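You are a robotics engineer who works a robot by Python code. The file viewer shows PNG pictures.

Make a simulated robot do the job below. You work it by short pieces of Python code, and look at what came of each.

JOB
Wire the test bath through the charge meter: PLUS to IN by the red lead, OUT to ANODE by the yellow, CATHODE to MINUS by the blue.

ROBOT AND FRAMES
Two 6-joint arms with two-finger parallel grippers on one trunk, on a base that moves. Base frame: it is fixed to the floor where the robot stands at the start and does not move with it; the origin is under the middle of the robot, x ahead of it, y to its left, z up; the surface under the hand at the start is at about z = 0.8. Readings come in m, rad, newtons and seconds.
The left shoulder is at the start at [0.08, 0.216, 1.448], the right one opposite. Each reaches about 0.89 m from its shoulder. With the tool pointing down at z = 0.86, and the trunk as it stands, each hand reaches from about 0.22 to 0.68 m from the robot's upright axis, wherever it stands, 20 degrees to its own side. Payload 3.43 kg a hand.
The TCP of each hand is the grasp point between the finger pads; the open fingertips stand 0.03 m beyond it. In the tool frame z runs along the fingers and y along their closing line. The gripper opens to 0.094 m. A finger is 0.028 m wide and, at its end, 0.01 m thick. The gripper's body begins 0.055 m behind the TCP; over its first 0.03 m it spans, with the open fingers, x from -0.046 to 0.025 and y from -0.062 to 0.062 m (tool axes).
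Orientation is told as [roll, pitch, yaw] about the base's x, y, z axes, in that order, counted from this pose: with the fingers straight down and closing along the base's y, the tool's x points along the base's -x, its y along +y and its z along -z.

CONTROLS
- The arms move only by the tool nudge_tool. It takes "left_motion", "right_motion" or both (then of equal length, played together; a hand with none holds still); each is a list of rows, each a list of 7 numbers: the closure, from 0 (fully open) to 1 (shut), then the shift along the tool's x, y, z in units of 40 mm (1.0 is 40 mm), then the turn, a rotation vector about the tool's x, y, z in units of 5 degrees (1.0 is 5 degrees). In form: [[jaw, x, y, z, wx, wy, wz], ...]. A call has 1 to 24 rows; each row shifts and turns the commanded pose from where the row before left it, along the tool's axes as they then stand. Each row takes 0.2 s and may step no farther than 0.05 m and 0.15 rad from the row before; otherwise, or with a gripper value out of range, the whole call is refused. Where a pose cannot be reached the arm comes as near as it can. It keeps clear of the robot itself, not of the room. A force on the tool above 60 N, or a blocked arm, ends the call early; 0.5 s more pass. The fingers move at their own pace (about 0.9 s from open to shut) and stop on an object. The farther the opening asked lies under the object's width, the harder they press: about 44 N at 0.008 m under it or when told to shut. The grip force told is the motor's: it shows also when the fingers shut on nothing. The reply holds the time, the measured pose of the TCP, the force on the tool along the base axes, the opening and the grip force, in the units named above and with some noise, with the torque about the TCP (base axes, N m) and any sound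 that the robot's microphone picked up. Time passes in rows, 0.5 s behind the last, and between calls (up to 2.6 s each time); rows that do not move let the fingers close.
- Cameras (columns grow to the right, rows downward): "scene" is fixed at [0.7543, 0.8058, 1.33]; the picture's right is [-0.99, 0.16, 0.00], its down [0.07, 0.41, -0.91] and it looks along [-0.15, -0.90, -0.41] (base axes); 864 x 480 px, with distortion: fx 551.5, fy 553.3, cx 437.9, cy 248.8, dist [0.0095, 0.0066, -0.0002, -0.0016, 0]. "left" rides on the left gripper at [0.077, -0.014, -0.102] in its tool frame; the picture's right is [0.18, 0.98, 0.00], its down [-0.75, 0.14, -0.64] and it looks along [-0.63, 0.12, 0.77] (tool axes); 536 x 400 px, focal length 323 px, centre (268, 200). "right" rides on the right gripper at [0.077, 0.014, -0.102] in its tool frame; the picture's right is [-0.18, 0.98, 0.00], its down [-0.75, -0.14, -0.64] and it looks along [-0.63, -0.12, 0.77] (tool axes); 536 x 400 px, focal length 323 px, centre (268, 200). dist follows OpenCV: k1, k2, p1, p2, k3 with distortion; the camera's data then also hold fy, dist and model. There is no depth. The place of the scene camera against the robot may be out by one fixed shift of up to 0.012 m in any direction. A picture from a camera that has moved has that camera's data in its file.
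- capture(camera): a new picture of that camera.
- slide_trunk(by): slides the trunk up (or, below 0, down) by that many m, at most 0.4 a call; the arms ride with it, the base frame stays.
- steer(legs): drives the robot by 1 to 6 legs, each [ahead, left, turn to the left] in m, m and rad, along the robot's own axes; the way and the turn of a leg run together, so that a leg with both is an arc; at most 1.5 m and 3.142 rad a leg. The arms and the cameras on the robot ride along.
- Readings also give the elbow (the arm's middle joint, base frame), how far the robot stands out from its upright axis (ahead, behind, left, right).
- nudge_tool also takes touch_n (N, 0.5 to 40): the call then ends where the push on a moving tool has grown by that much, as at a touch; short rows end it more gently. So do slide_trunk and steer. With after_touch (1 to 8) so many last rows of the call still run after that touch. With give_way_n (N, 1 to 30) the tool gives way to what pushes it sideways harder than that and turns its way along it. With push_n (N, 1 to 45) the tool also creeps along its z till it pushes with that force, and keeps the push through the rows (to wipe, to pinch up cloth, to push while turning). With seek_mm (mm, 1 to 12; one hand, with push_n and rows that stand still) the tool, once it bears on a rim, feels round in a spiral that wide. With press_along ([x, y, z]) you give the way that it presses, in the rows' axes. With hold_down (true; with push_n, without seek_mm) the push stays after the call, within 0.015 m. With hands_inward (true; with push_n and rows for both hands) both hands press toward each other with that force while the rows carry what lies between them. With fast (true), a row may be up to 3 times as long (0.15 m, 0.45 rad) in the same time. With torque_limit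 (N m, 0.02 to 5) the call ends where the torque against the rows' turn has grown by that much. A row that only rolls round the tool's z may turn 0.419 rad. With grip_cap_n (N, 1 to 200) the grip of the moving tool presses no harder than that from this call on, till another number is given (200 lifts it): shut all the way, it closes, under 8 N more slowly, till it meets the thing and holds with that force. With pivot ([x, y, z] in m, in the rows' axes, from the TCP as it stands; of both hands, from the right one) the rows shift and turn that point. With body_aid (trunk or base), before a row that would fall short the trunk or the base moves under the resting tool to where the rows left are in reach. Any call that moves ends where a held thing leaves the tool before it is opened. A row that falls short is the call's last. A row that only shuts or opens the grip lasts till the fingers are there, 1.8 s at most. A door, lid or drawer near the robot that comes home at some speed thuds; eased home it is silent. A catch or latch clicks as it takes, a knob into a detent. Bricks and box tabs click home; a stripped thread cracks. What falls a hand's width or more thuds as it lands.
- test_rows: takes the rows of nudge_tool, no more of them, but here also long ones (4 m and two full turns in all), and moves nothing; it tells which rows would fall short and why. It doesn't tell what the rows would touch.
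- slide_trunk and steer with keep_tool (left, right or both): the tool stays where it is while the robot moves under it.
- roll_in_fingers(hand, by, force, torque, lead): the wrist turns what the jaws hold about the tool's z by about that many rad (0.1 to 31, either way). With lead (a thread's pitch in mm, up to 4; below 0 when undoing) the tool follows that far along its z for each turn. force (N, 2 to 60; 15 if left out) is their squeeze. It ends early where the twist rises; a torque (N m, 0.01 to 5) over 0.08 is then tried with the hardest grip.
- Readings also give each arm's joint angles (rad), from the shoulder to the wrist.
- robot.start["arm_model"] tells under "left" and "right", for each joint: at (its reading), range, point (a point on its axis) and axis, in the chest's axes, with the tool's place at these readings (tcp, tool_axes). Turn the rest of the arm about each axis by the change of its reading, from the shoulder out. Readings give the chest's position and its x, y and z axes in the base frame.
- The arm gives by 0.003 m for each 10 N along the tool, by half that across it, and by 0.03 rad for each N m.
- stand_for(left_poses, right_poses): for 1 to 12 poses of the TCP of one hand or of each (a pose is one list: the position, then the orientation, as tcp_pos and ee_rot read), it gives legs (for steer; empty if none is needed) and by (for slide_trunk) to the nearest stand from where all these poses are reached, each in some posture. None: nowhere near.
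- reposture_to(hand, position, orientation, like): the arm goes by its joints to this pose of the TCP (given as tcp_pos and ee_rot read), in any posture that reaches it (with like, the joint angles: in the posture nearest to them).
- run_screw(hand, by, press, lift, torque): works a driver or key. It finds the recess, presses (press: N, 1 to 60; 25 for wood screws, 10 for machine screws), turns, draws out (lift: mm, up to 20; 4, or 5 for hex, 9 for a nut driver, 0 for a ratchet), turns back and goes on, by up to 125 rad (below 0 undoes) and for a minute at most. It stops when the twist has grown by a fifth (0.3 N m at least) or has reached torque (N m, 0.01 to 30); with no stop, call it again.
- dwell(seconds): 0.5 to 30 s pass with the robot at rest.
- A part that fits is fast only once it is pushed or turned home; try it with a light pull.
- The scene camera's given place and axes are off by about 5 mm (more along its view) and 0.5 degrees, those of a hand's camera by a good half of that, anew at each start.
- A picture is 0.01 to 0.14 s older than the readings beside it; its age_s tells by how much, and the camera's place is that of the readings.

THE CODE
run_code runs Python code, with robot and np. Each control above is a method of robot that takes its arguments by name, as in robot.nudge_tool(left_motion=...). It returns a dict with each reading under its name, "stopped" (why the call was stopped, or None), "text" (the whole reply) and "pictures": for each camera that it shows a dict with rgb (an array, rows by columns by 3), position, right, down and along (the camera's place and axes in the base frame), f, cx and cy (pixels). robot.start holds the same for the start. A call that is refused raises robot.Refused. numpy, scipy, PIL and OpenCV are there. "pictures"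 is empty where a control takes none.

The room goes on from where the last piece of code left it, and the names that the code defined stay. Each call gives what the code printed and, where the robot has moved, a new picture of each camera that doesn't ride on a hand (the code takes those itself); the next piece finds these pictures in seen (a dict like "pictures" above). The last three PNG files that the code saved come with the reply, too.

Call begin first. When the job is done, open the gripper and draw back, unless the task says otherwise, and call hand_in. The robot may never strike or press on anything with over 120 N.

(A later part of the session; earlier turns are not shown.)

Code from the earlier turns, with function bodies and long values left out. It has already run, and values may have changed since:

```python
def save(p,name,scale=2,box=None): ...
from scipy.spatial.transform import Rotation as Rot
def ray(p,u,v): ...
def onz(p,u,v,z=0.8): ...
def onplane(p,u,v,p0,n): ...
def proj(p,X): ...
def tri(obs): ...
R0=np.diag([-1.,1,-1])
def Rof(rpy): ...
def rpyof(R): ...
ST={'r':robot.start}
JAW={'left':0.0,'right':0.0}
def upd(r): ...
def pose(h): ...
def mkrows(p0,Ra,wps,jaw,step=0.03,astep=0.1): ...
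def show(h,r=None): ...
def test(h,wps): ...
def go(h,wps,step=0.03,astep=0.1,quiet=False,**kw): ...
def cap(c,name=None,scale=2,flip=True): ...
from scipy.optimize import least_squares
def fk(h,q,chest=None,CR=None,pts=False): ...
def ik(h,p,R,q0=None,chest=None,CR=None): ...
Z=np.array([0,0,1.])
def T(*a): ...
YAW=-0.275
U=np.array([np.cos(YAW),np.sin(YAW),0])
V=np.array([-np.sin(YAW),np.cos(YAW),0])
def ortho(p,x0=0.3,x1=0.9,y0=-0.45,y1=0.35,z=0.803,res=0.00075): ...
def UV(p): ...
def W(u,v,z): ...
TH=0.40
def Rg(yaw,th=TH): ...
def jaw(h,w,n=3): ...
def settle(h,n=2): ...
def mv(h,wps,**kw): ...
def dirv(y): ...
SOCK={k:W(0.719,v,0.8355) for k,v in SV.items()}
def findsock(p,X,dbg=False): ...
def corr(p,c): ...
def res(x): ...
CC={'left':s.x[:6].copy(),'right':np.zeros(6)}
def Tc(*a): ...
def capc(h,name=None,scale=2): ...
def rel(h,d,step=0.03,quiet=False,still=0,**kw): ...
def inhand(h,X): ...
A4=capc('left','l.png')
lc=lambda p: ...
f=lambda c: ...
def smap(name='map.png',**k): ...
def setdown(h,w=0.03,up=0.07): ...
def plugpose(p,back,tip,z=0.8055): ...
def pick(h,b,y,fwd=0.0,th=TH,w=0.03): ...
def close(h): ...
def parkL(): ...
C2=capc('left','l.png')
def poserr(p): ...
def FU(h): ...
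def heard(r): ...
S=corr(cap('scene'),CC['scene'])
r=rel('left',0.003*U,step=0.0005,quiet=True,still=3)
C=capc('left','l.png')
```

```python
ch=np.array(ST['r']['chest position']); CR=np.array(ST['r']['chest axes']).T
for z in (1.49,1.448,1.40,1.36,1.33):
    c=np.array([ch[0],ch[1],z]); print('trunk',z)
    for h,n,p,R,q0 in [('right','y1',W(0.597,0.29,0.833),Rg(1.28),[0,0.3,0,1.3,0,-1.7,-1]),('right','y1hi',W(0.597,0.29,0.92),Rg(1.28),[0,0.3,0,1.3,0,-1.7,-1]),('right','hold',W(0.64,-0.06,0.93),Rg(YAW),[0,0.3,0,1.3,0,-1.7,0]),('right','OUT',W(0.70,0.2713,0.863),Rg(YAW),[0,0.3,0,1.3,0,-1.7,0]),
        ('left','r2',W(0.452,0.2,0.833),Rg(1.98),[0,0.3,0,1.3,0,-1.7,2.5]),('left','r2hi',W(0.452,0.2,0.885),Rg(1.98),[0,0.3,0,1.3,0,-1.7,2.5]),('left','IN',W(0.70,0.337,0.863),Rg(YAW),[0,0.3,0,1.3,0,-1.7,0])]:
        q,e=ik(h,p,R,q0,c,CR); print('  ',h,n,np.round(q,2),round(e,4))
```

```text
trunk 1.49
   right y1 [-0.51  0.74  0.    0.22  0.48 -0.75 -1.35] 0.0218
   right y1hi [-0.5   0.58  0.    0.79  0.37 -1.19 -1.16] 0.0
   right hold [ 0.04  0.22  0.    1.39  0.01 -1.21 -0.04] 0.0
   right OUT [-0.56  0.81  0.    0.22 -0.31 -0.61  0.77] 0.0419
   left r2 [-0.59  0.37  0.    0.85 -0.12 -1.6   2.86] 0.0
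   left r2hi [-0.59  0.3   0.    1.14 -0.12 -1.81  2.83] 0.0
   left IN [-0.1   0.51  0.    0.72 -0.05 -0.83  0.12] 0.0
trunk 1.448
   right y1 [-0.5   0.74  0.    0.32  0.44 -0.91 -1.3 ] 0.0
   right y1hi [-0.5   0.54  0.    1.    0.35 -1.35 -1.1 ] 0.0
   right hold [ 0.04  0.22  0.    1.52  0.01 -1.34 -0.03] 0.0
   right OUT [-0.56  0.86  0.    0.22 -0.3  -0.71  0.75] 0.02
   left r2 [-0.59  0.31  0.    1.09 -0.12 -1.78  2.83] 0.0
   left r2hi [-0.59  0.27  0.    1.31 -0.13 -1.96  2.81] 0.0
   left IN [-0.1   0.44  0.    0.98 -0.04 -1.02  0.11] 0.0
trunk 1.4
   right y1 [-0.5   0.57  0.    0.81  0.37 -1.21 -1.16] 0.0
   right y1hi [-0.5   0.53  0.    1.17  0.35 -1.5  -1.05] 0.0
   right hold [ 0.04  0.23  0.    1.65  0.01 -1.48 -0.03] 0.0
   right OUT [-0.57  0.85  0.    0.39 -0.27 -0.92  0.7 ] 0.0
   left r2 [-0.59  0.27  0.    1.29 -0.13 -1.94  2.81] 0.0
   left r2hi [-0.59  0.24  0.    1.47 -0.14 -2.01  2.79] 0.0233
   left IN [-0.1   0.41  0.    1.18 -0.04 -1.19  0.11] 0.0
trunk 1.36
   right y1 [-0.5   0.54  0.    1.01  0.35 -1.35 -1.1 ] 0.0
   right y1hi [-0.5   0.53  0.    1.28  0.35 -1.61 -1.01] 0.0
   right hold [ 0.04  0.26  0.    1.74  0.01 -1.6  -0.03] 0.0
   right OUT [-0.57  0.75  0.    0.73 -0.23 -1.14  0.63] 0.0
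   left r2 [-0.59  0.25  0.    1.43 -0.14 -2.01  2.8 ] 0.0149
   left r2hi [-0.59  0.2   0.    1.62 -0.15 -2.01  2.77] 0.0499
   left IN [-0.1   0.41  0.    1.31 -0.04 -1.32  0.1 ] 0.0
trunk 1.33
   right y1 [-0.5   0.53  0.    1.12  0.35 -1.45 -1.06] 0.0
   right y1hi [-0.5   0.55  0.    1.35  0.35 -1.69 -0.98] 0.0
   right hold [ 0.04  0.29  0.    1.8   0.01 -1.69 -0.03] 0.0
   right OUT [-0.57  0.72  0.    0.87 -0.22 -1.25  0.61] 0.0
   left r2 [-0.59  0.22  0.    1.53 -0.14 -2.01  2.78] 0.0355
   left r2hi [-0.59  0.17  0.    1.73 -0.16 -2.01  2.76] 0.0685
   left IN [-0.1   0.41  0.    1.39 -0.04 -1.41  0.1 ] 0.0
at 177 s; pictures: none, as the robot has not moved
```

```python
r=upd(robot.slide_trunk(by=-0.045)); show('left'); show('right')
JAW['right']=1-0.05/0.094
CR_=[]
mv('right',[(W(0.52,0.05,0.95),Rg(YAW))])
for (u,v,z,y,th) in [(0.60,0.15,0.91,YAW-0.5,0.45),(0.62,0.15,0.90,YAW,0.4),(0.60,0.22,0.92,YAW+0.1,0.6),(0.61,0.20,0.90,YAW+0.6,0.45),(0.60,0.22,0.91,YAW+0.95,0.45)]:
    r=mv('right',[(W(u,v,z),Rg(y,th))]); upd(robot.dwell(seconds=0.7)); CR_.append(cap('right'))
OB=[]
for i,p in enumerate(CR_):
    s=''
    for k,X in SOCK.items():
        if k=='PLUS': continue
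        q=findsock(p,X)
        if q is not None: OB.append((i,k,q)); s+=' %s%s'%(k,np.round(q-proj(p,X),1))
    print(i,s)
f=lambda c:np.r_[np.concatenate([proj(corr(CR_[i],c),SOCK[k])-q for i,k,q in OB])/0.7,c[:3]/0.003,c[3:]/0.005]
s=least_squares(f,np.zeros(6),x_scale=0.001); CC['right']=s.x; print(s.x,np.round(s.fun[:-6]*0.7,1))
save(CR_[2],'r.png',1.5)
```

```text
left t 178.5 pos [0.5106, 0.3462, 0.9162] rot [0.003, -0.306, -0.007] F [0.3, -0.2, -0.3] M [0.01, 0.0, -0.03] w 0.032 g 0.2 stop None
right t 178.5 pos [0.3334, -0.2122, 0.9264] rot [-0.002, -0.252, -0.269] F [0.8, -0.4, 0.3] M [-0.01, -0.01, -0.04] w 0.0941 g 0.0 stop None
right t 181.2 pos [0.5135, -0.0928, 0.9491] rot [-0.002, -0.395, -0.269] F [-0.1, -0.2, 0.3] M [-0.01, -0.01, 0.01] w 0.0498 g 0.0 stop None
right t 183.5 pos [0.6188, -0.0177, 0.9085] rot [0.003, -0.454, -0.779] F [-0.1, 0.2, 0.8] M [-0.04, -0.02, 0.01] w 0.0498 g 0.1 stop None
right t 186.4 pos [0.6373, -0.0243, 0.901] rot [0.0, -0.398, -0.279] F [-0.2, 0.4, 0.0] M [-0.03, 0.01, 0.01] w 0.0498 g 0.2 stop None
right t 188.6 pos [0.6377, 0.0492, 0.9186] rot [-0.001, -0.604, -0.171] F [-0.4, 0.3, 0.3] M [0.0, 0.01, 0.0] w 0.0498 g 0.1 stop None
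right t 191.4 pos [0.6399, 0.0262, 0.8998] rot [0.0, -0.454, 0.326] F [-0.3, 0.3, -0.6] M [-0.03, 0.0, 0.02] w 0.0498 g 0.0 stop None
right t 193.8 pos [0.6372, 0.0492, 0.9114] rot [0.001, -0.446, 0.668] F [0.0, 0.4, 0.8] M [-0.01, -0.03, 0.02] w 0.0498 g 0.0 stop None
0  ANODE[6.6 0.8]
1  CATHODE[-1.1  3.1] OUT[4.6 2.5]
2  CATHODE[-1.7  1.8] IN[5.2 1.4]
3  CATHODE[-6.1  5.1] OUT[-0.   4.5] MINUS[3.1 3.9]
4  ANODE[-4.2  4.3] IN[0.3 4.4]
[-0.0008 -0.0026  0.0066  0.0026  0.0007  0.0026] [-2.1  1.5  1.2  0.8  1.5  0.2 -0.9  1.4 -1.3  0.4  0.8 -1.   1.1 -1.   0.8 -1.  -0.8 -0.9  0.1 -0.8]
at 195 s; pictures: scene, r.png
```

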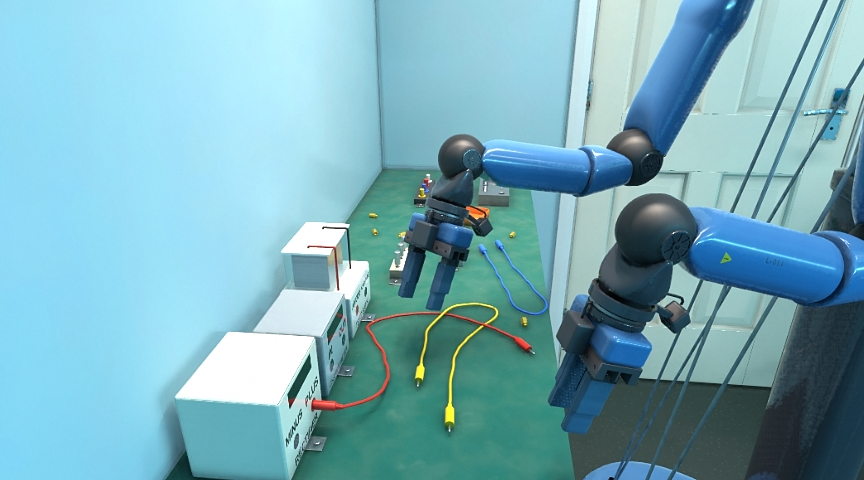

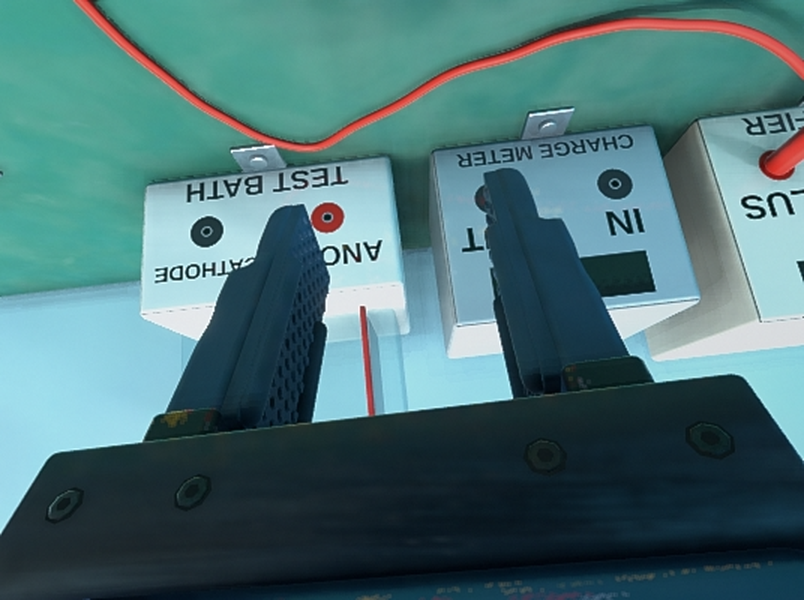

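```python
rel('left',[0,0,0.04],quiet=True)
JAW['right']=1-0.03/0.094
mv('right',[(W(0.597,0.285,0.90),Rg(1.28))])
mv('right',[(W(0.597,0.288,0.855),Rg(1.28))],step=0.015)
upd(robot.dwell(seconds=0.7))
B=capc('right','r.png')
```

```text
right t 197.7 pos [0.6521, 0.1116, 0.9007] rot [0.002, -0.4, 1.287] F [-0.1, -0.1, 0.7] M [-0.02, 0.0, -0.02] w 0.0299 g 0.0 stop None
right t 199.3 pos [0.6536, 0.1147, 0.8545] rot [0.003, -0.4, 1.278] F [0.1, 0.2, 0.7] M [0.0, 0.0, 0.02] w 0.0299 g 0.1 stop None
at 200 s; pictures: scene, r.png
```

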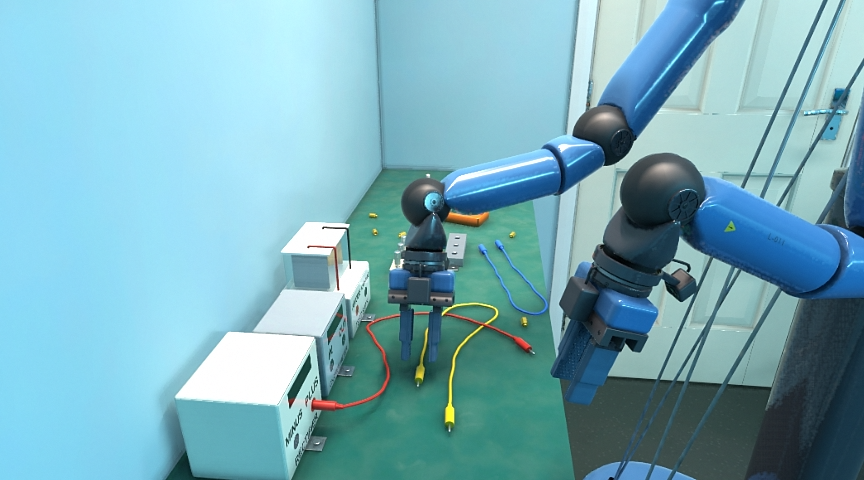

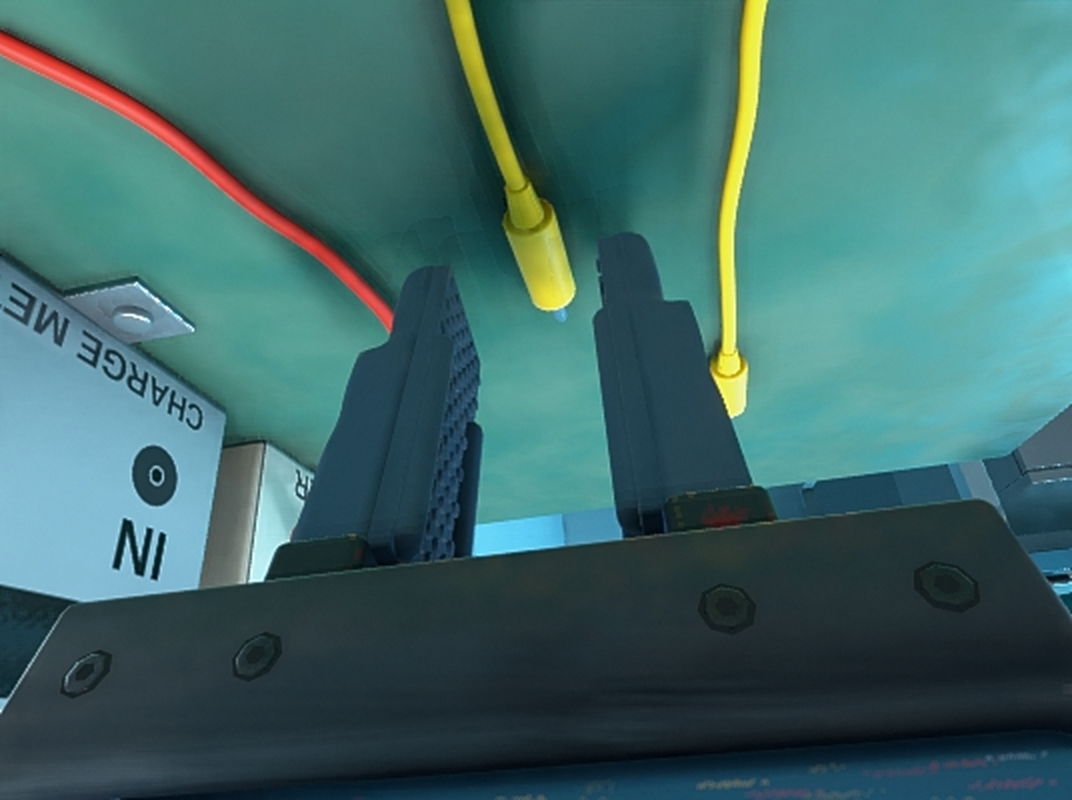

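```python
def orth(C): u_,s_,vt=np.linalg.svd(C); return u_@vt
MOUNT={'left':(np.array([0.077,-0.014,-0.102]),orth(R0.T@np.array([[-0.1835,0.983,0],[0.7546,0.1407,0.641],[0.630,0.1179,-0.7676]]).T)),
       'right':(np.array([0.077,0.014,-0.102]),orth(R0.T@np.array([[0.1835,0.983,0],[0.7546,-0.1407,0.641],[0.630,-0.1179,-0.7676]]).T))}
def toolfrompic(h,pc):
    c=CC[h]; C2=np.array([pc['right'],pc['down'],pc['along']]).T
    C=C2@Rot.from_rotvec(-c[3:6]).as_matrix(); pos=pc['position']-C@c[:3]
    m,M=MOUNT[h]; R=C@M.T; return pos-R@m,R
def relpose(h,dp,dR,step=0.01,still=2,**kw):
    p,R=pose(h)
    rows=mkrows(p,R,[(p+dp,dR@R)],JAW[h],step,0.05)+[[JAW[h],0,0,0,0,0,0]]*still
    return upd(robot.nudge_tool(**{h+'_motion':rows},**kw))
def pick2(h,pc,b,y,fwd=0.0,lat=0.0,th=TH):
    p,R=toolfrompic(h,pc); print('tool by picture',UV(p),rpyof(R))
    t=b+fwd*dirv(y)+lat*dirv(y+np.pi/2); t[2]=0.846
    relpose(h,t-p,Rg(y,th)@R.T)
    rel(h,[0,0,-0.007],step=0.004,quiet=True)
    return rel(h,[0,0,-0.011],step=0.0008,touch_n=3)
for n,pc in [('A4',A4),('C',C2)]:
    p,R=toolfrompic('left',pc); X=onz(pc,542/2,264/2,p[2]-0.0278); print(n,R.T@(X-p))
b,y=plugpose(B,(528,220),(562,320))
pick2('right',B,b,y)
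B2=capc('right'); save(B2,'z.png',4,(180,70,360,220))
```

```text
A4 [0.011  0.0006 0.0255]
C [0.011  0.0006 0.0255]
back [0.6555 0.1217 0.8055] [0.5978 0.2951 0.8055] yaw 1.3303365305234431 len 0.04257149710462682
tool by picture [0.5974 0.2886 0.8532] [ 0.004  -0.404   1.2771]
right t 204.8 pos [0.6562, 0.122, 0.8324] rot [-0.008, -0.394, 1.327] F [-0.6, 0.1, 0.9] M [0.05, 0.0, 0.02] w 0.0299 g 0.1 stop stopped in row 13 (right hand): the force on the tool changed by as much as was asked; the commanded pose now lies on the row's line, as far along as the tool got
at 205 s; pictures: scene, z.png
```

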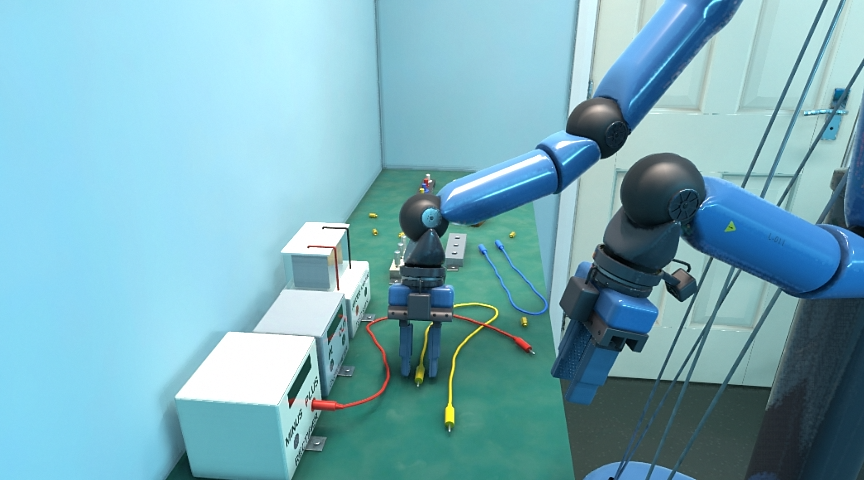

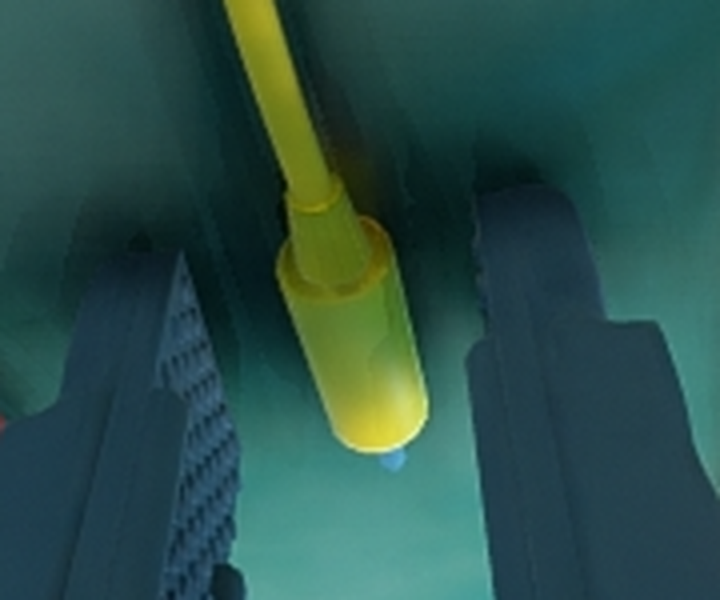

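```python
close('right')
B3=capc('right'); save(B3,'z.png',4,(180,70,360,220))
rel('right',[0,0,0.02],step=0.006)
r=mv('right',[(W(0.605,0.28,0.91),Rg(1.2)),(W(0.62,0.21,0.98),Rg(0.8)),(W(0.635,0.13,1.0),Rg(0.3))],step=0.012,astep=0.06)
S=corr(cap('scene'),CC['scene']); save(S,'s.png',4,(340,220,580,440))
```

```text
right t 206.3 pos [0.6563, 0.122, 0.8324] rot [-0.006, -0.394, 1.327] F [-0.3, 0.0, 0.7] M [0.0, 0.02, 0.0] w 0.0109 g 43.7 stop None
right t 207.4 pos [0.6545, 0.1225, 0.8525] rot [-0.006, -0.394, 1.327] F [-0.6, -0.2, -0.1] M [0.01, -0.04, 0.0] w 0.0109 g 44.0 stop None
right t 213.6 pos [0.6487, -0.0479, 1.0013] rot [0.007, -0.401, 0.298] F [0.4, 0.6, 0.2] M [-0.03, -0.01, 0.01] w 0.0109 g 44.0 stop None
at 214 s; pictures: scene, z.png, s.png
```

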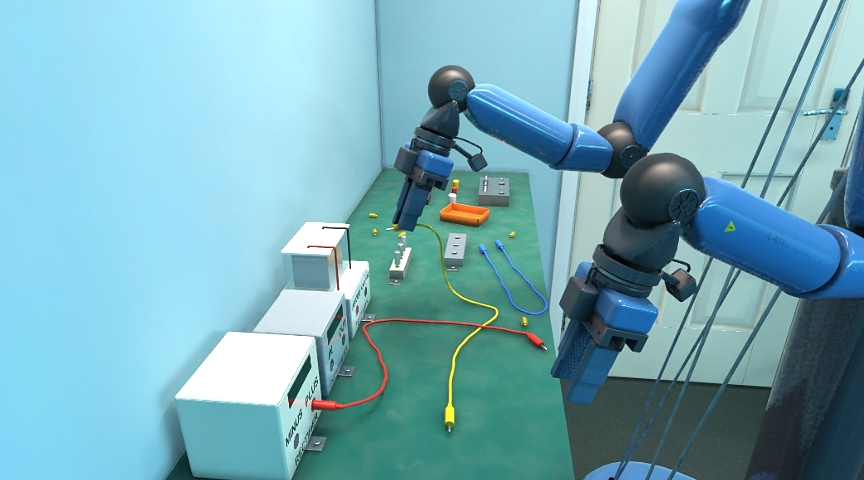

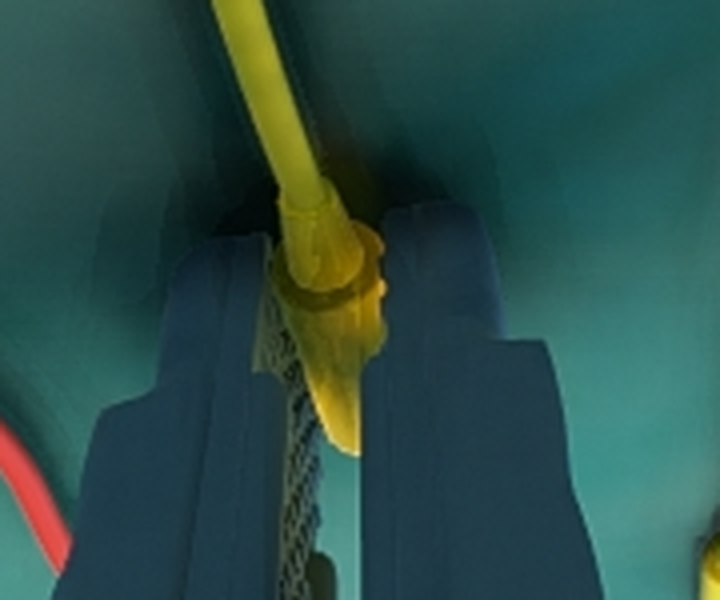

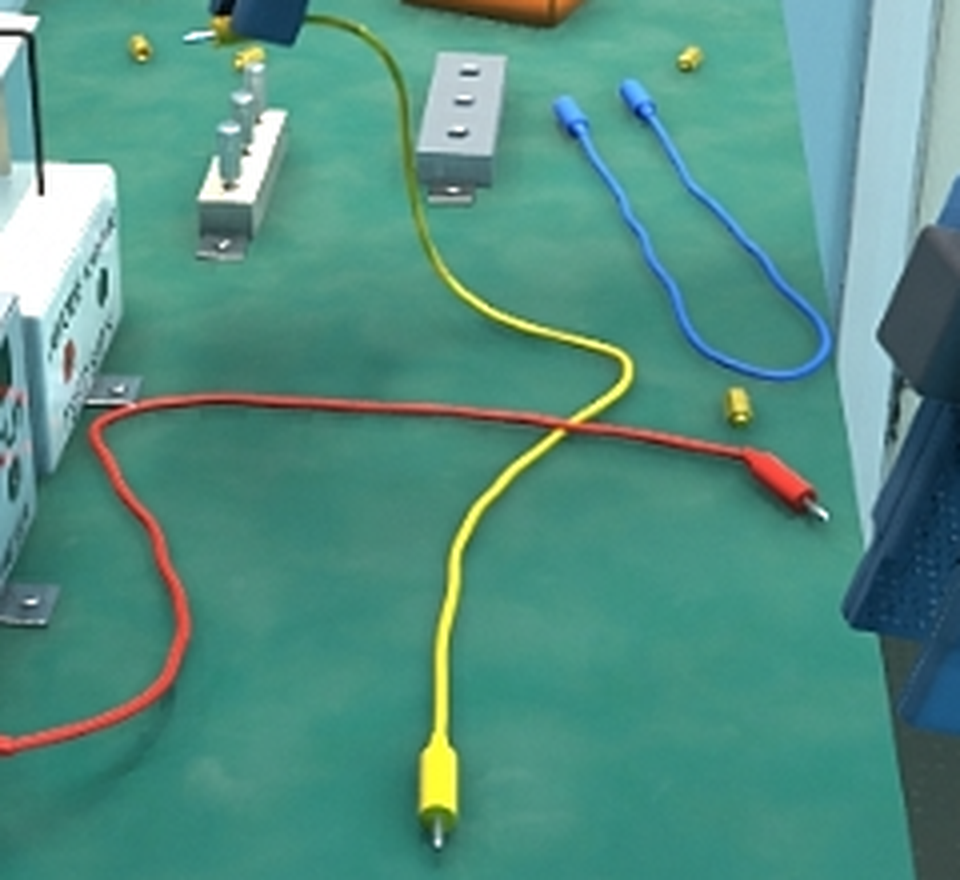

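```python
r=mv('right',[(W(0.645,0.05,0.99),Rg(0.0)),(W(0.645,-0.04,0.96),Rg(YAW))],step=0.012,astep=0.06)
r=upd(robot.slide_trunk(by=0.05,keep_tool='both')); show('left'); show('right'); print(r['chest position'])
smap()
```

```text
right t 217.5 pos [0.6103, -0.2141, 0.9584] rot [-0.004, -0.4, -0.267] F [0.1, -0.2, 0.0] M [0.03, -0.01, 0.02] w 0.0109 g 44.9 stop None
left t 219.0 pos [0.5099, 0.3464, 0.9556] rot [0.004, -0.305, -0.007] F [0.2, -0.1, -0.4] M [0.02, -0.02, 0.0] w 0.032 g 0.1 stop None
right t 219.0 pos [0.6101, -0.2141, 0.9585] rot [-0.004, -0.398, -0.267] F [0.2, 0.7, 0.3] M [-0.01, 0.01, 0.0] w 0.0109 g 43.8 stop None
[0.0908, 0.1499, 1.4526]
at 219 s; pictures: scene, map.png
```

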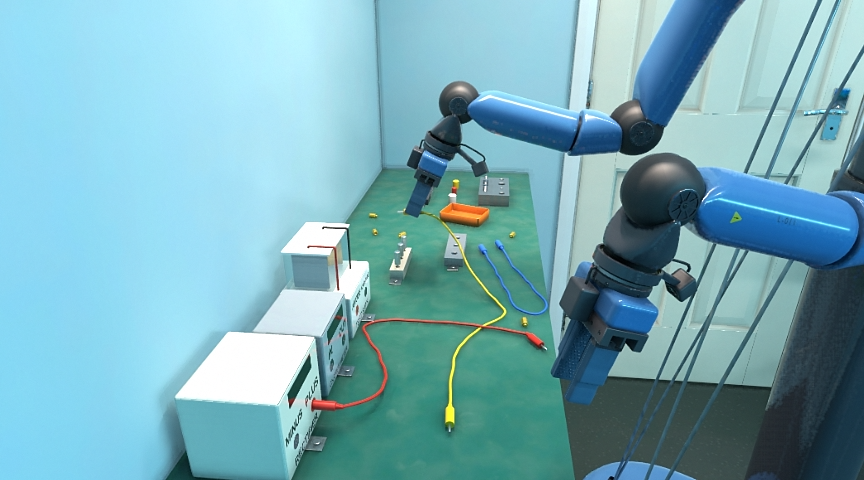

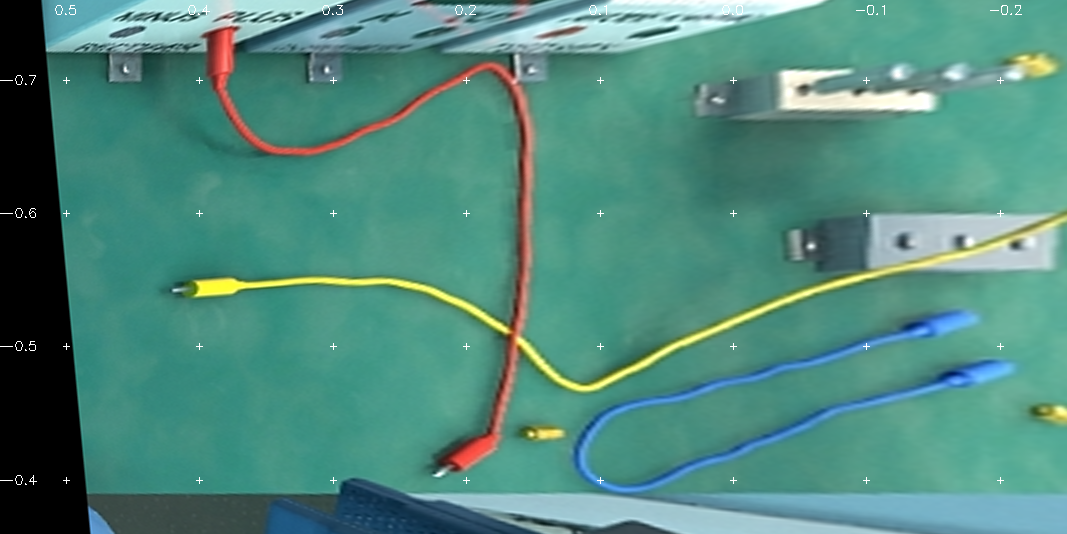

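```python
for z in (0.833,0.865,0.9): print(ik('left',W(0.425,0.187,z),Rg(1.84),[0,0.3,0,1.3,0,-1.7,2.5]))
JAW['left']=1-0.028/0.094
wp=[(W(0.45,0.34,0.91),Rg(0.9,0.38)),(W(0.425,0.21,0.885),Rg(1.84))]
t=test('left',wp); print(t['text'])
if 'short' not in t['text'] or 'no row' in t['text'].lower():
    mv('left',wp,step=0.02,astep=0.08)
    mv('left',[(W(0.425,0.185,0.858),Rg(1.84))],step=0.012)
    upd(robot.dwell(seconds=0.7))
    B=capc('left','l.png')
```

```text
(array([-0.6666,  0.2492,  0.    ,  1.1561, -0.142 , -1.7796,  2.7748]), 6.448828259870103e-14)
(array([-0.6666,  0.2259,  0.    ,  1.2912, -0.1464, -1.8903,  2.7582]), 1.4550782623293622e-08)
(array([-0.6666,  0.214 ,  0.    ,  1.4176, -0.1531, -2.0035,  2.7398]), 2.515319184742702e-07)
every row is in reach
left t 224.7 pos [0.466, 0.0853, 0.8858] rot [-0.002, -0.397, 1.838] F [-0.5, -0.2, -0.2] M [0.0, -0.01, -0.01] w 0.0279 g 0.0 stop None
left t 226.4 pos [0.4608, 0.0631, 0.8579] rot [0.003, -0.403, 1.842] F [0.1, -0.3, 0.3] M [0.02, 0.01, -0.01] w 0.0279 g 0.0 stop None
at 227 s; pictures: scene, l.png
```

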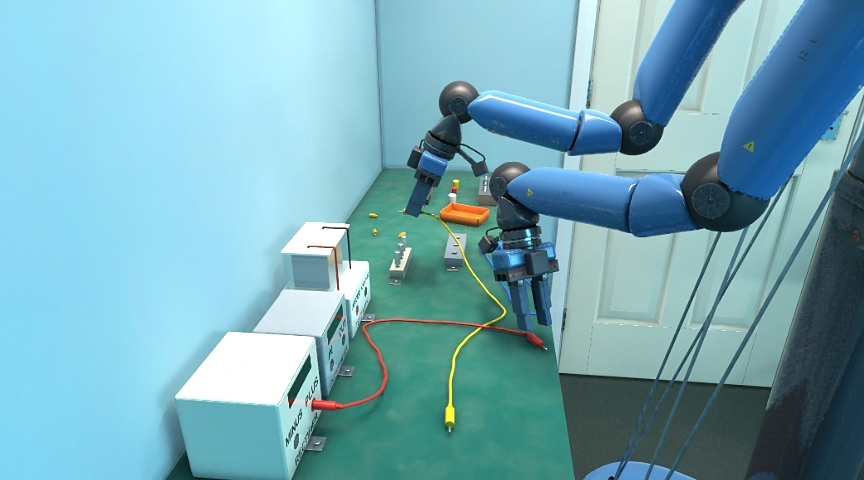

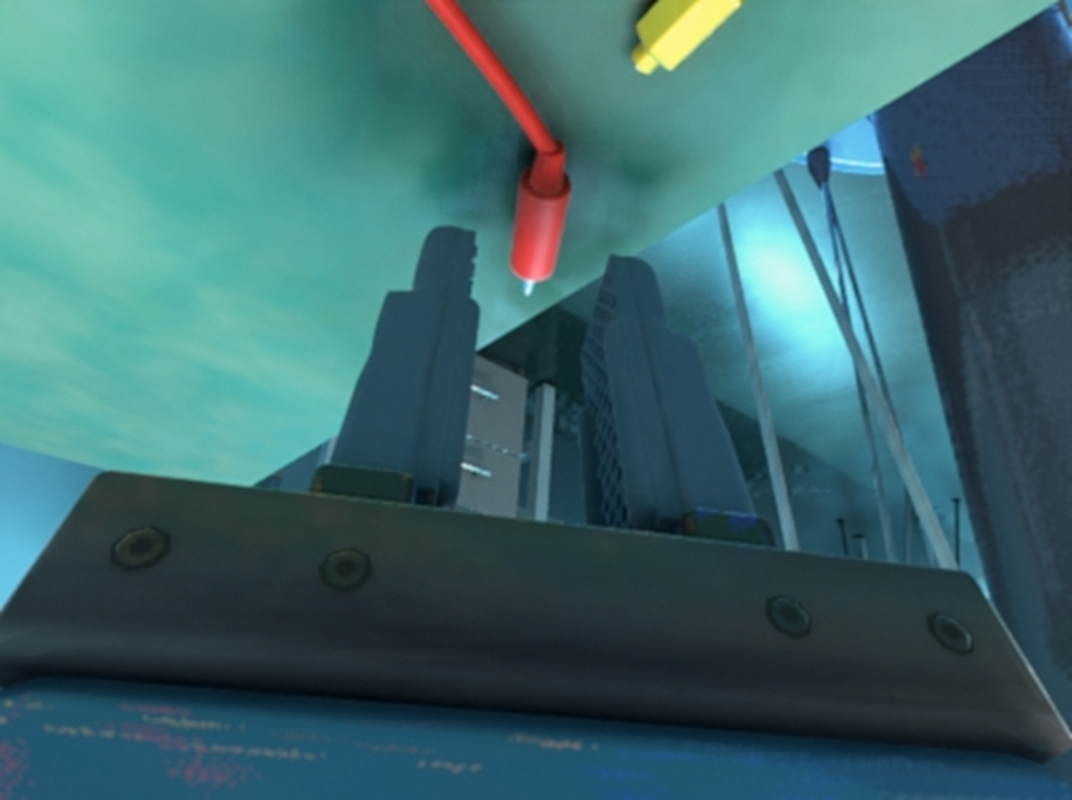

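```python
b,y=plugpose(B,(544,186),(528,294))
print('brass',UV(onz(B,643/2,62/2,0.805)))
pick2('left',B,b,y,lat=-0.0006)
B2=capc('left'); save(B2,'z.png',3,(150,40,400,220))
```

```text
back [0.4597 0.0642 0.8055] [0.425  0.1866 0.8055] yaw 1.9163315032848924 len 0.04223813009157855
brass [0.4322 0.1507 0.805 ]
tool by picture [0.4257 0.1854 0.8573] [ 0.0027 -0.4036  1.8432]
left t 231.6 pos [0.4595, 0.067, 0.8337] rot [0.0, -0.402, 1.914] F [0.7, 0.4, 0.4] M [-0.02, 0.02, 0.02] w 0.0279 g 0.1 stop stopped in row 11 (left hand): the force on the tool changed by as much as was asked; the commanded pose now lies on the row's line, as far along as the tool got
at 232 s; pictures: scene, z.png
```

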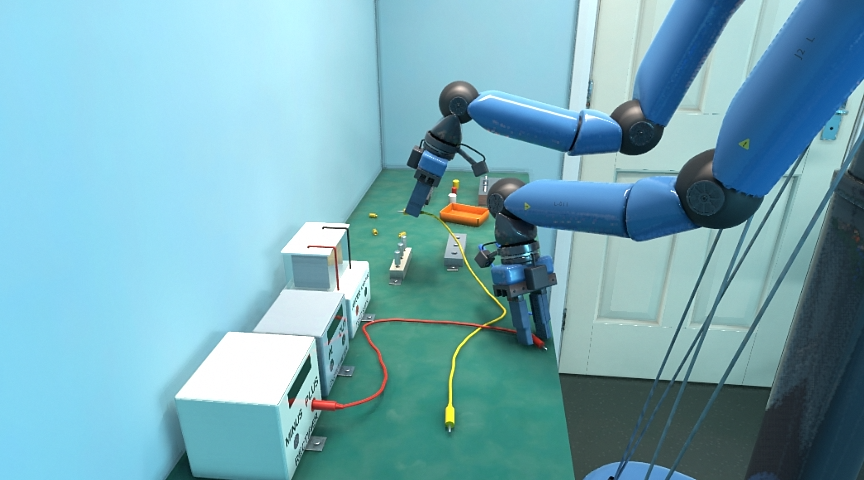

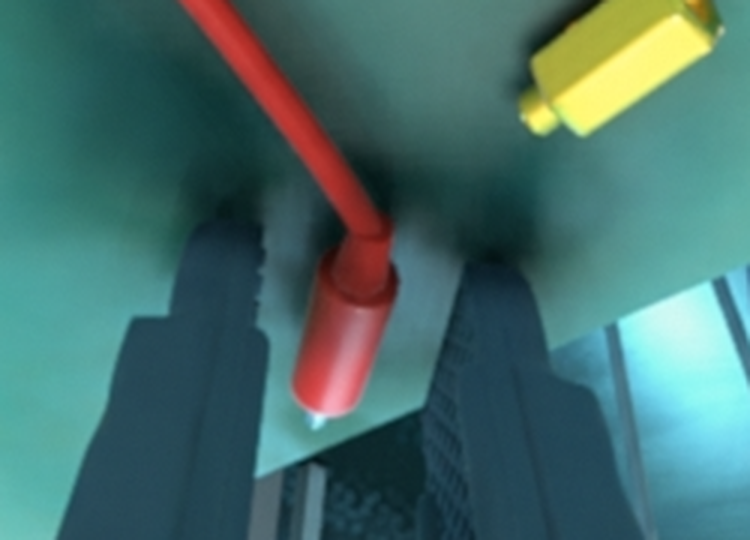

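```python
close('left')
rel('left',[0,0,0.012],step=0.004)
r=mv('left',[(W(0.425,0.215,0.872),Rg(1.85)),(W(0.46,0.29,0.895),Rg(1.4)),(W(0.55,0.335,0.905),Rg(0.6)),(W(0.635,0.337,0.89),Rg(YAW))],step=0.012,astep=0.07)
r=mv('left',[(W(0.665,0.3368,0.8635),Rg(YAW))],step=0.006)
upd(robot.dwell(seconds=0.8))
C=capc('left','l.png')
S=corr(cap('scene'),CC['scene']); save(S,'s.png',6,(300,300,460,430))
```

```text
left t 233.1 pos [0.4596, 0.0668, 0.8337] rot [0.0, -0.402, 1.914] F [-0.3, -0.9, 0.5] M [-0.02, 0.0, -0.01] w 0.0106 g 43.8 stop None
left t 234.3 pos [0.4609, 0.0663, 0.8435] rot [0.0, -0.402, 1.914] F [-0.2, 0.1, -0.4] M [0.0, -0.05, -0.01] w 0.0105 g 44.0 stop None
left t 243.1 pos [0.7007, 0.1517, 0.892] rot [0.001, -0.404, -0.275] F [-0.4, 0.0, -0.4] M [0.0, -0.01, 0.02] w 0.0106 g 44.3 stop None
left t 245.8 pos [0.7339, 0.1444, 0.8645] rot [-0.001, -0.397, -0.276] F [-0.5, 0.2, -0.9] M [-0.01, 0.0, 0.0] w 0.0106 g 43.8 stop None
at 247 s; pictures: scene, l.png, s.png
```

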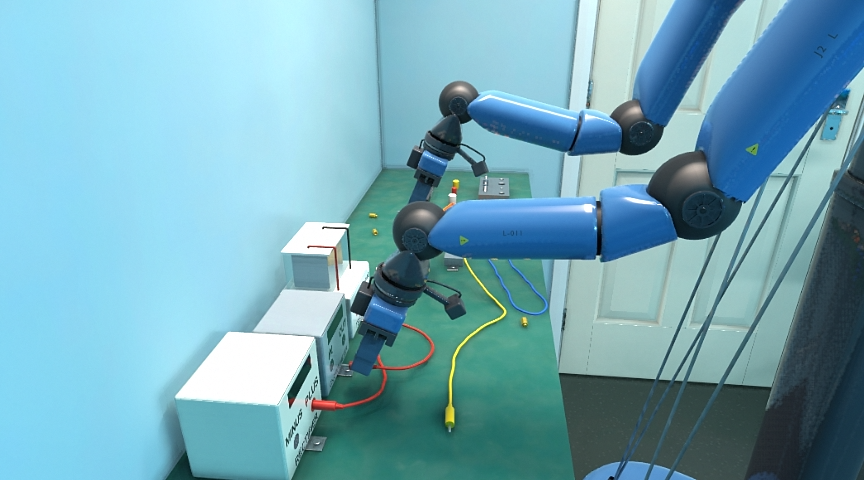

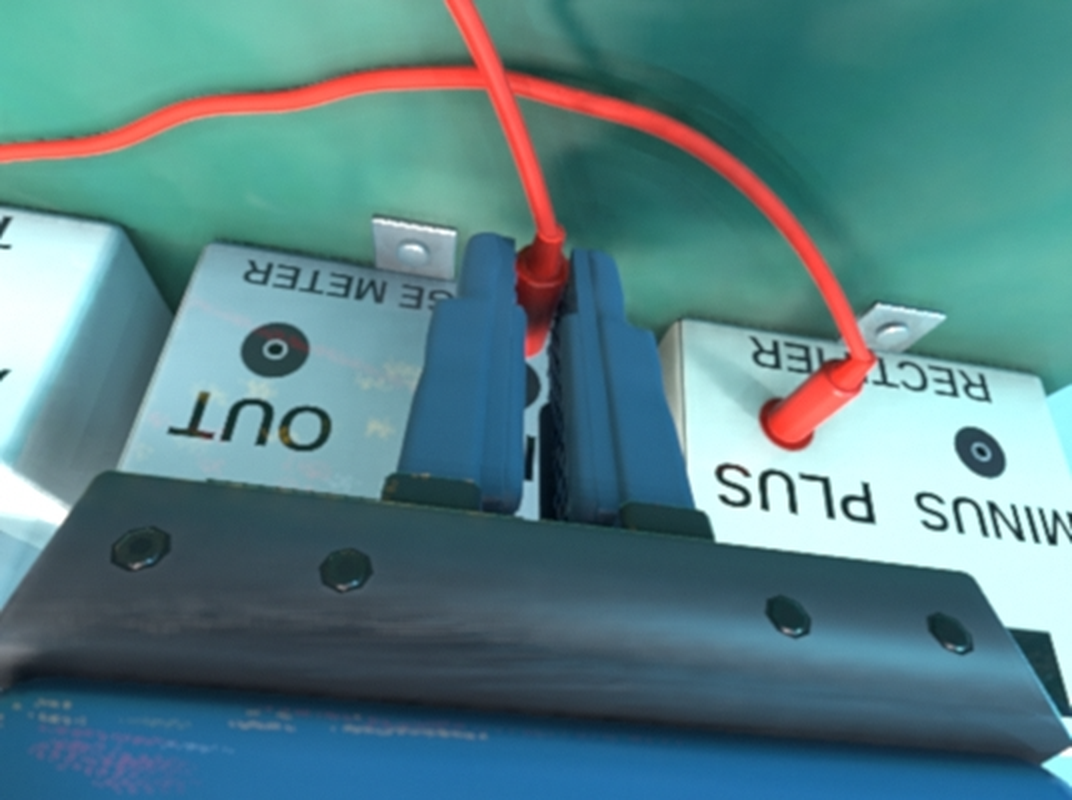

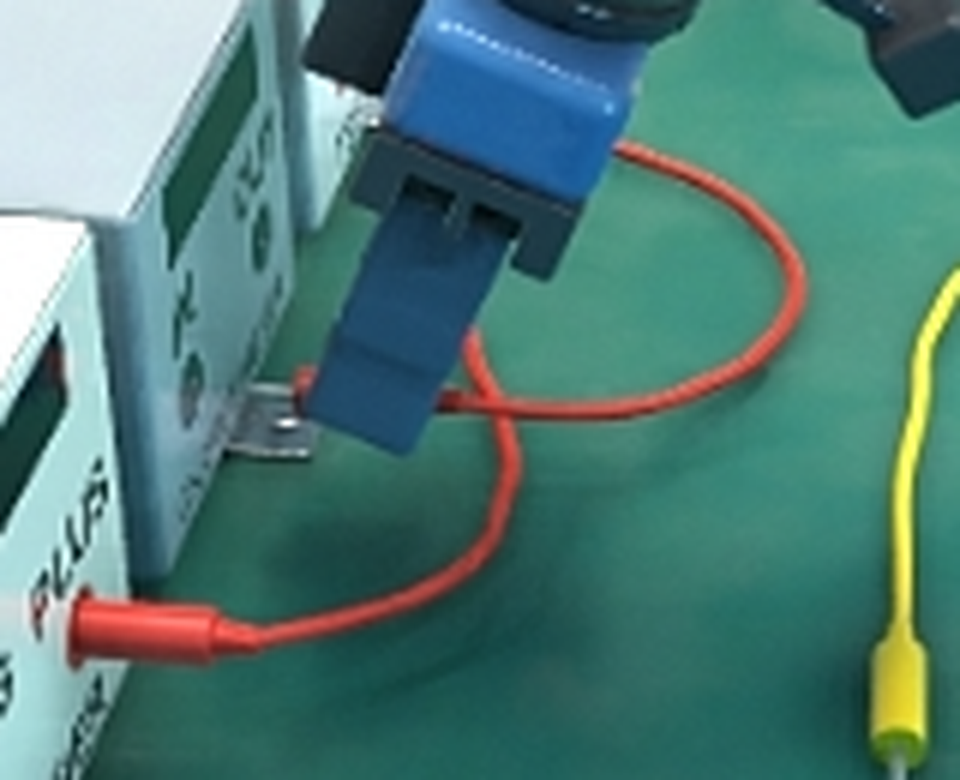

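```python
PLUGGED={'PLUS'}
def poserr(p):
    ob=[(k,findsock(p,X)) for k,X in SOCK.items() if k not in PLUGGED]; ob=[(k,q) for k,q in ob if q is not None]
    if not ob: print('no sockets seen'); return np.zeros(3)
    f=lambda d:np.r_[np.concatenate([proj(p,SOCK[k]+W(*d))-q for k,q in ob])/0.4,d/0.0012]
    s=least_squares(f,np.zeros(3),x_scale=0.001); print('sockets seen',[k for k,q in ob],'apparent shift UVZ',s.x,'res',np.round(s.fun[:-3]*0.4,1))
    return W(*s.x)
AX=np.array([-np.cos(TH),0,np.sin(TH)])
PB={'left':np.array([0.011,0.0006,0.0255])}
def align(h,pc,k):
    d=poserr(pc); p,R=toolfrompic(h,pc)
    tip=p+R@(PB[h]+0.0425*AX); e=UV(SOCK[k]+d-tip)
    print('tool',UV(p),rpyof(R),'tip',UV(tip),'to go',e); return e
e=align('left',C,'IN')
off=proj(S,SOCK['IN'])-np.array([300+191/6,300+391/6]); print('scene off',off)
for n,q in [('front',(300,391)),('relief',(462,402))]:
    X=onplane(S,300+q[0]/6+off[0],300+q[1]/6+off[1],SOCK['IN']-e[1]*V,V); print(n,UV(X))
rel('left',W(e[0]-0.003,e[1],e[2]),step=0.004,still=3)
C=capc('left'); e=align('left',C,'IN')
r=rel('left',0.012*U,step=0.0007,touch_n=4); print(UV(pose('left')[0]))
S=corr(cap('scene'),CC['scene']); save(S,'s.png',8,(305,330,405,400))
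```

```text
sockets seen ['OUT', 'MINUS'] apparent shift UVZ [-0.0002 -0.0003 -0.0005] res [-0.1  0.5  0.1 -0.5]
tool [0.6662 0.3354 0.8623] [-0.0001 -0.3971 -0.2731] tip [0.7084 0.336  0.8344] to go [0.0126 0.0005 0.    ]
scene off [-0.2366  0.0435]
front [0.6944 0.3363 0.8363]
relief [0.6548 0.3363 0.8357]
left t 247.9 pos [0.7423, 0.1421, 0.8639] rot [-0.001, -0.397, -0.276] F [1.0, 0.5, -1.1] M [0.0, -0.01, 0.04] w 0.0106 g 44.1 stop None
sockets seen ['OUT', 'MINUS'] apparent shift UVZ [ 0.     -0.0012 -0.0008] res [-0.   0.3  0.1 -0.3]
tool [0.6764 0.3354 0.862 ] [-0.002  -0.398  -0.2725] tip [0.7186 0.336  0.8341] to go [ 0.0026 -0.0004  0.    ]
left t 251.6 pos [0.7502, 0.1395, 0.8623] rot [0.0, -0.393, -0.275] F [1.8, -0.4, -0.2] M [0.04, -0.03, 0.01] w 0.0106 g 44.1 stop stopped in row 16 (left hand): the force on the tool changed by as much as was asked; the commanded pose now lies on the row's line, as far along as the tool got
[0.6841 0.338  0.8623]
at 252 s; pictures: scene, s.png
```

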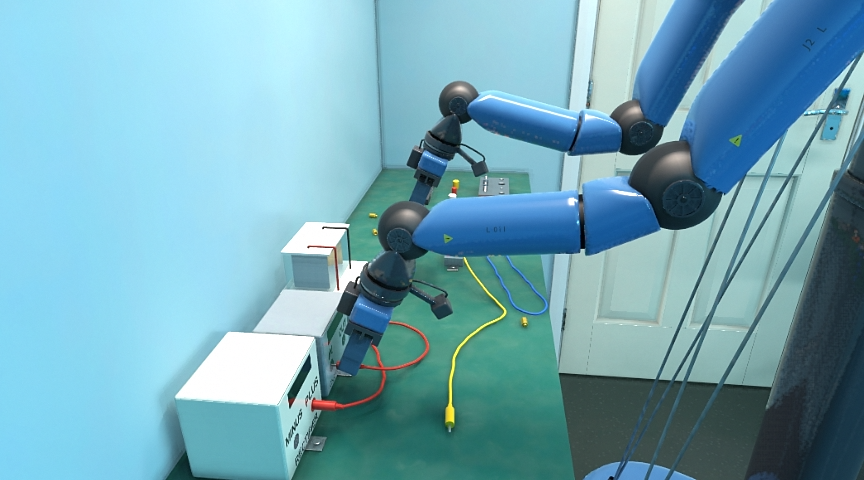

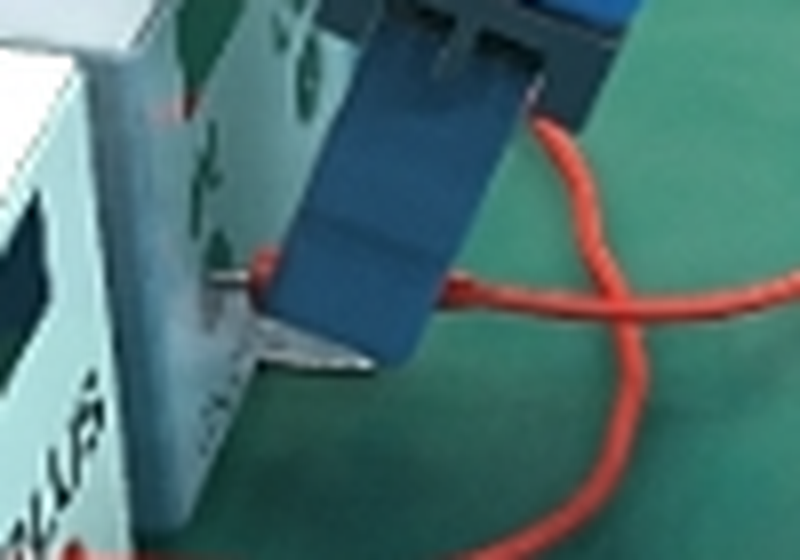

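```python
def pushhome(h):
    snap=False
    for i in range(14):
        r=rel(h,0.002*U,step=0.0007,quiet=True,still=3)
        F=FU(h); hd=heard(r); snap|=any('snap' in x for x in hd)
        print(UV(pose(h)[0]),np.round(F,1),r['stopped'],hd)
        if r['stopped'] or F[0]<-16.5: break
    return snap
def pulltest(h):
    F=FU(h)
    r=rel(h,(F[0]/2.6)*0.001*U,step=0.001,quiet=True,still=4); print('eased',UV(pose(h)[0]),np.round(FU(h),1))
    for i in range(9):
        r=rel(h,-0.0008*U,step=0.0004,quiet=True,still=4)
        F=FU(h); print('back',UV(pose(h)[0]),np.round(F,1),heard(r))
        if F[0]>2.0: break
    r=rel(h,0.003*U,step=0.0005,quiet=True,still=3); print('fwd',UV(pose(h)[0]),np.round(FU(h),1),heard(r))
def letgo(h):
    jaw(h,0.03,n=4)
    rel(h,-0.012*U+0.03*Z,step=0.008,quiet=True)
    rel(h,-0.03*U+0.03*Z,step=0.015,still=3)
ok=pushhome('left'); print('snap',ok)
S=corr(cap('scene'),CC['scene']); save(S,'s.png',8,(305,330,405,400))
if ok:
    pulltest('left'); letgo('left'); PLUGGED.add('IN')
    C=capc('left','l.png')
```

```text
[0.6841 0.3378 0.8623] [-2.8  1.8  0.2] None []
[0.6856 0.3376 0.8641] [-2.2  2.3 -1.5] None []
[0.6871 0.3375 0.8625] [-5.   2.2  1.2] None []
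[0.6878 0.3381 0.8628] [-7.9  1.2  1.5] None []
[0.6889 0.3368 0.8632] [-9.9  0.3  2.2] None []
[0.6902 0.3372 0.8641] [-12.3   0.8   2.4] None []
[0.6932 0.3378 0.8628] [-9.   1.5  2. ] None ['heard: snap']
[0.6933 0.3378 0.8629] [-14.4   0.9   2.6] None []
[0.6935 0.3379 0.863 ] [-19.2   0.4   4. ] None []
snap True
eased [0.6931 0.3379 0.8624] [-3.4  0.1  2.3]
back [0.6931 0.3378 0.8625] [-3.7  1.2  0.6] []
back [0.6931 0.3379 0.8625] [-0.5  0.4  0.6] []
back [0.693  0.3379 0.8624] [0.7 0.8 0.1] []
back [0.693  0.3379 0.8623] [3.1 1.  1.7] []
fwd [0.6931 0.338  0.8625] [-3.2  0.9  2.4] []
left t 275.4 pos [0.7595, 0.1374, 0.8623] rot [-0.001, -0.398, -0.276] F [1.0, -0.3, -0.1] M [-0.02, 0.01, 0.04] w 0.0301 g 0.0 stop None
left t 278.1 pos [0.7196, 0.1483, 0.921] rot [-0.001, -0.398, -0.276] F [0.0, -0.3, 0.6] M [-0.01, 0.0, -0.02] w 0.0301 g 0.0 stop None
at 278 s; pictures: scene, s.png, l.png
```

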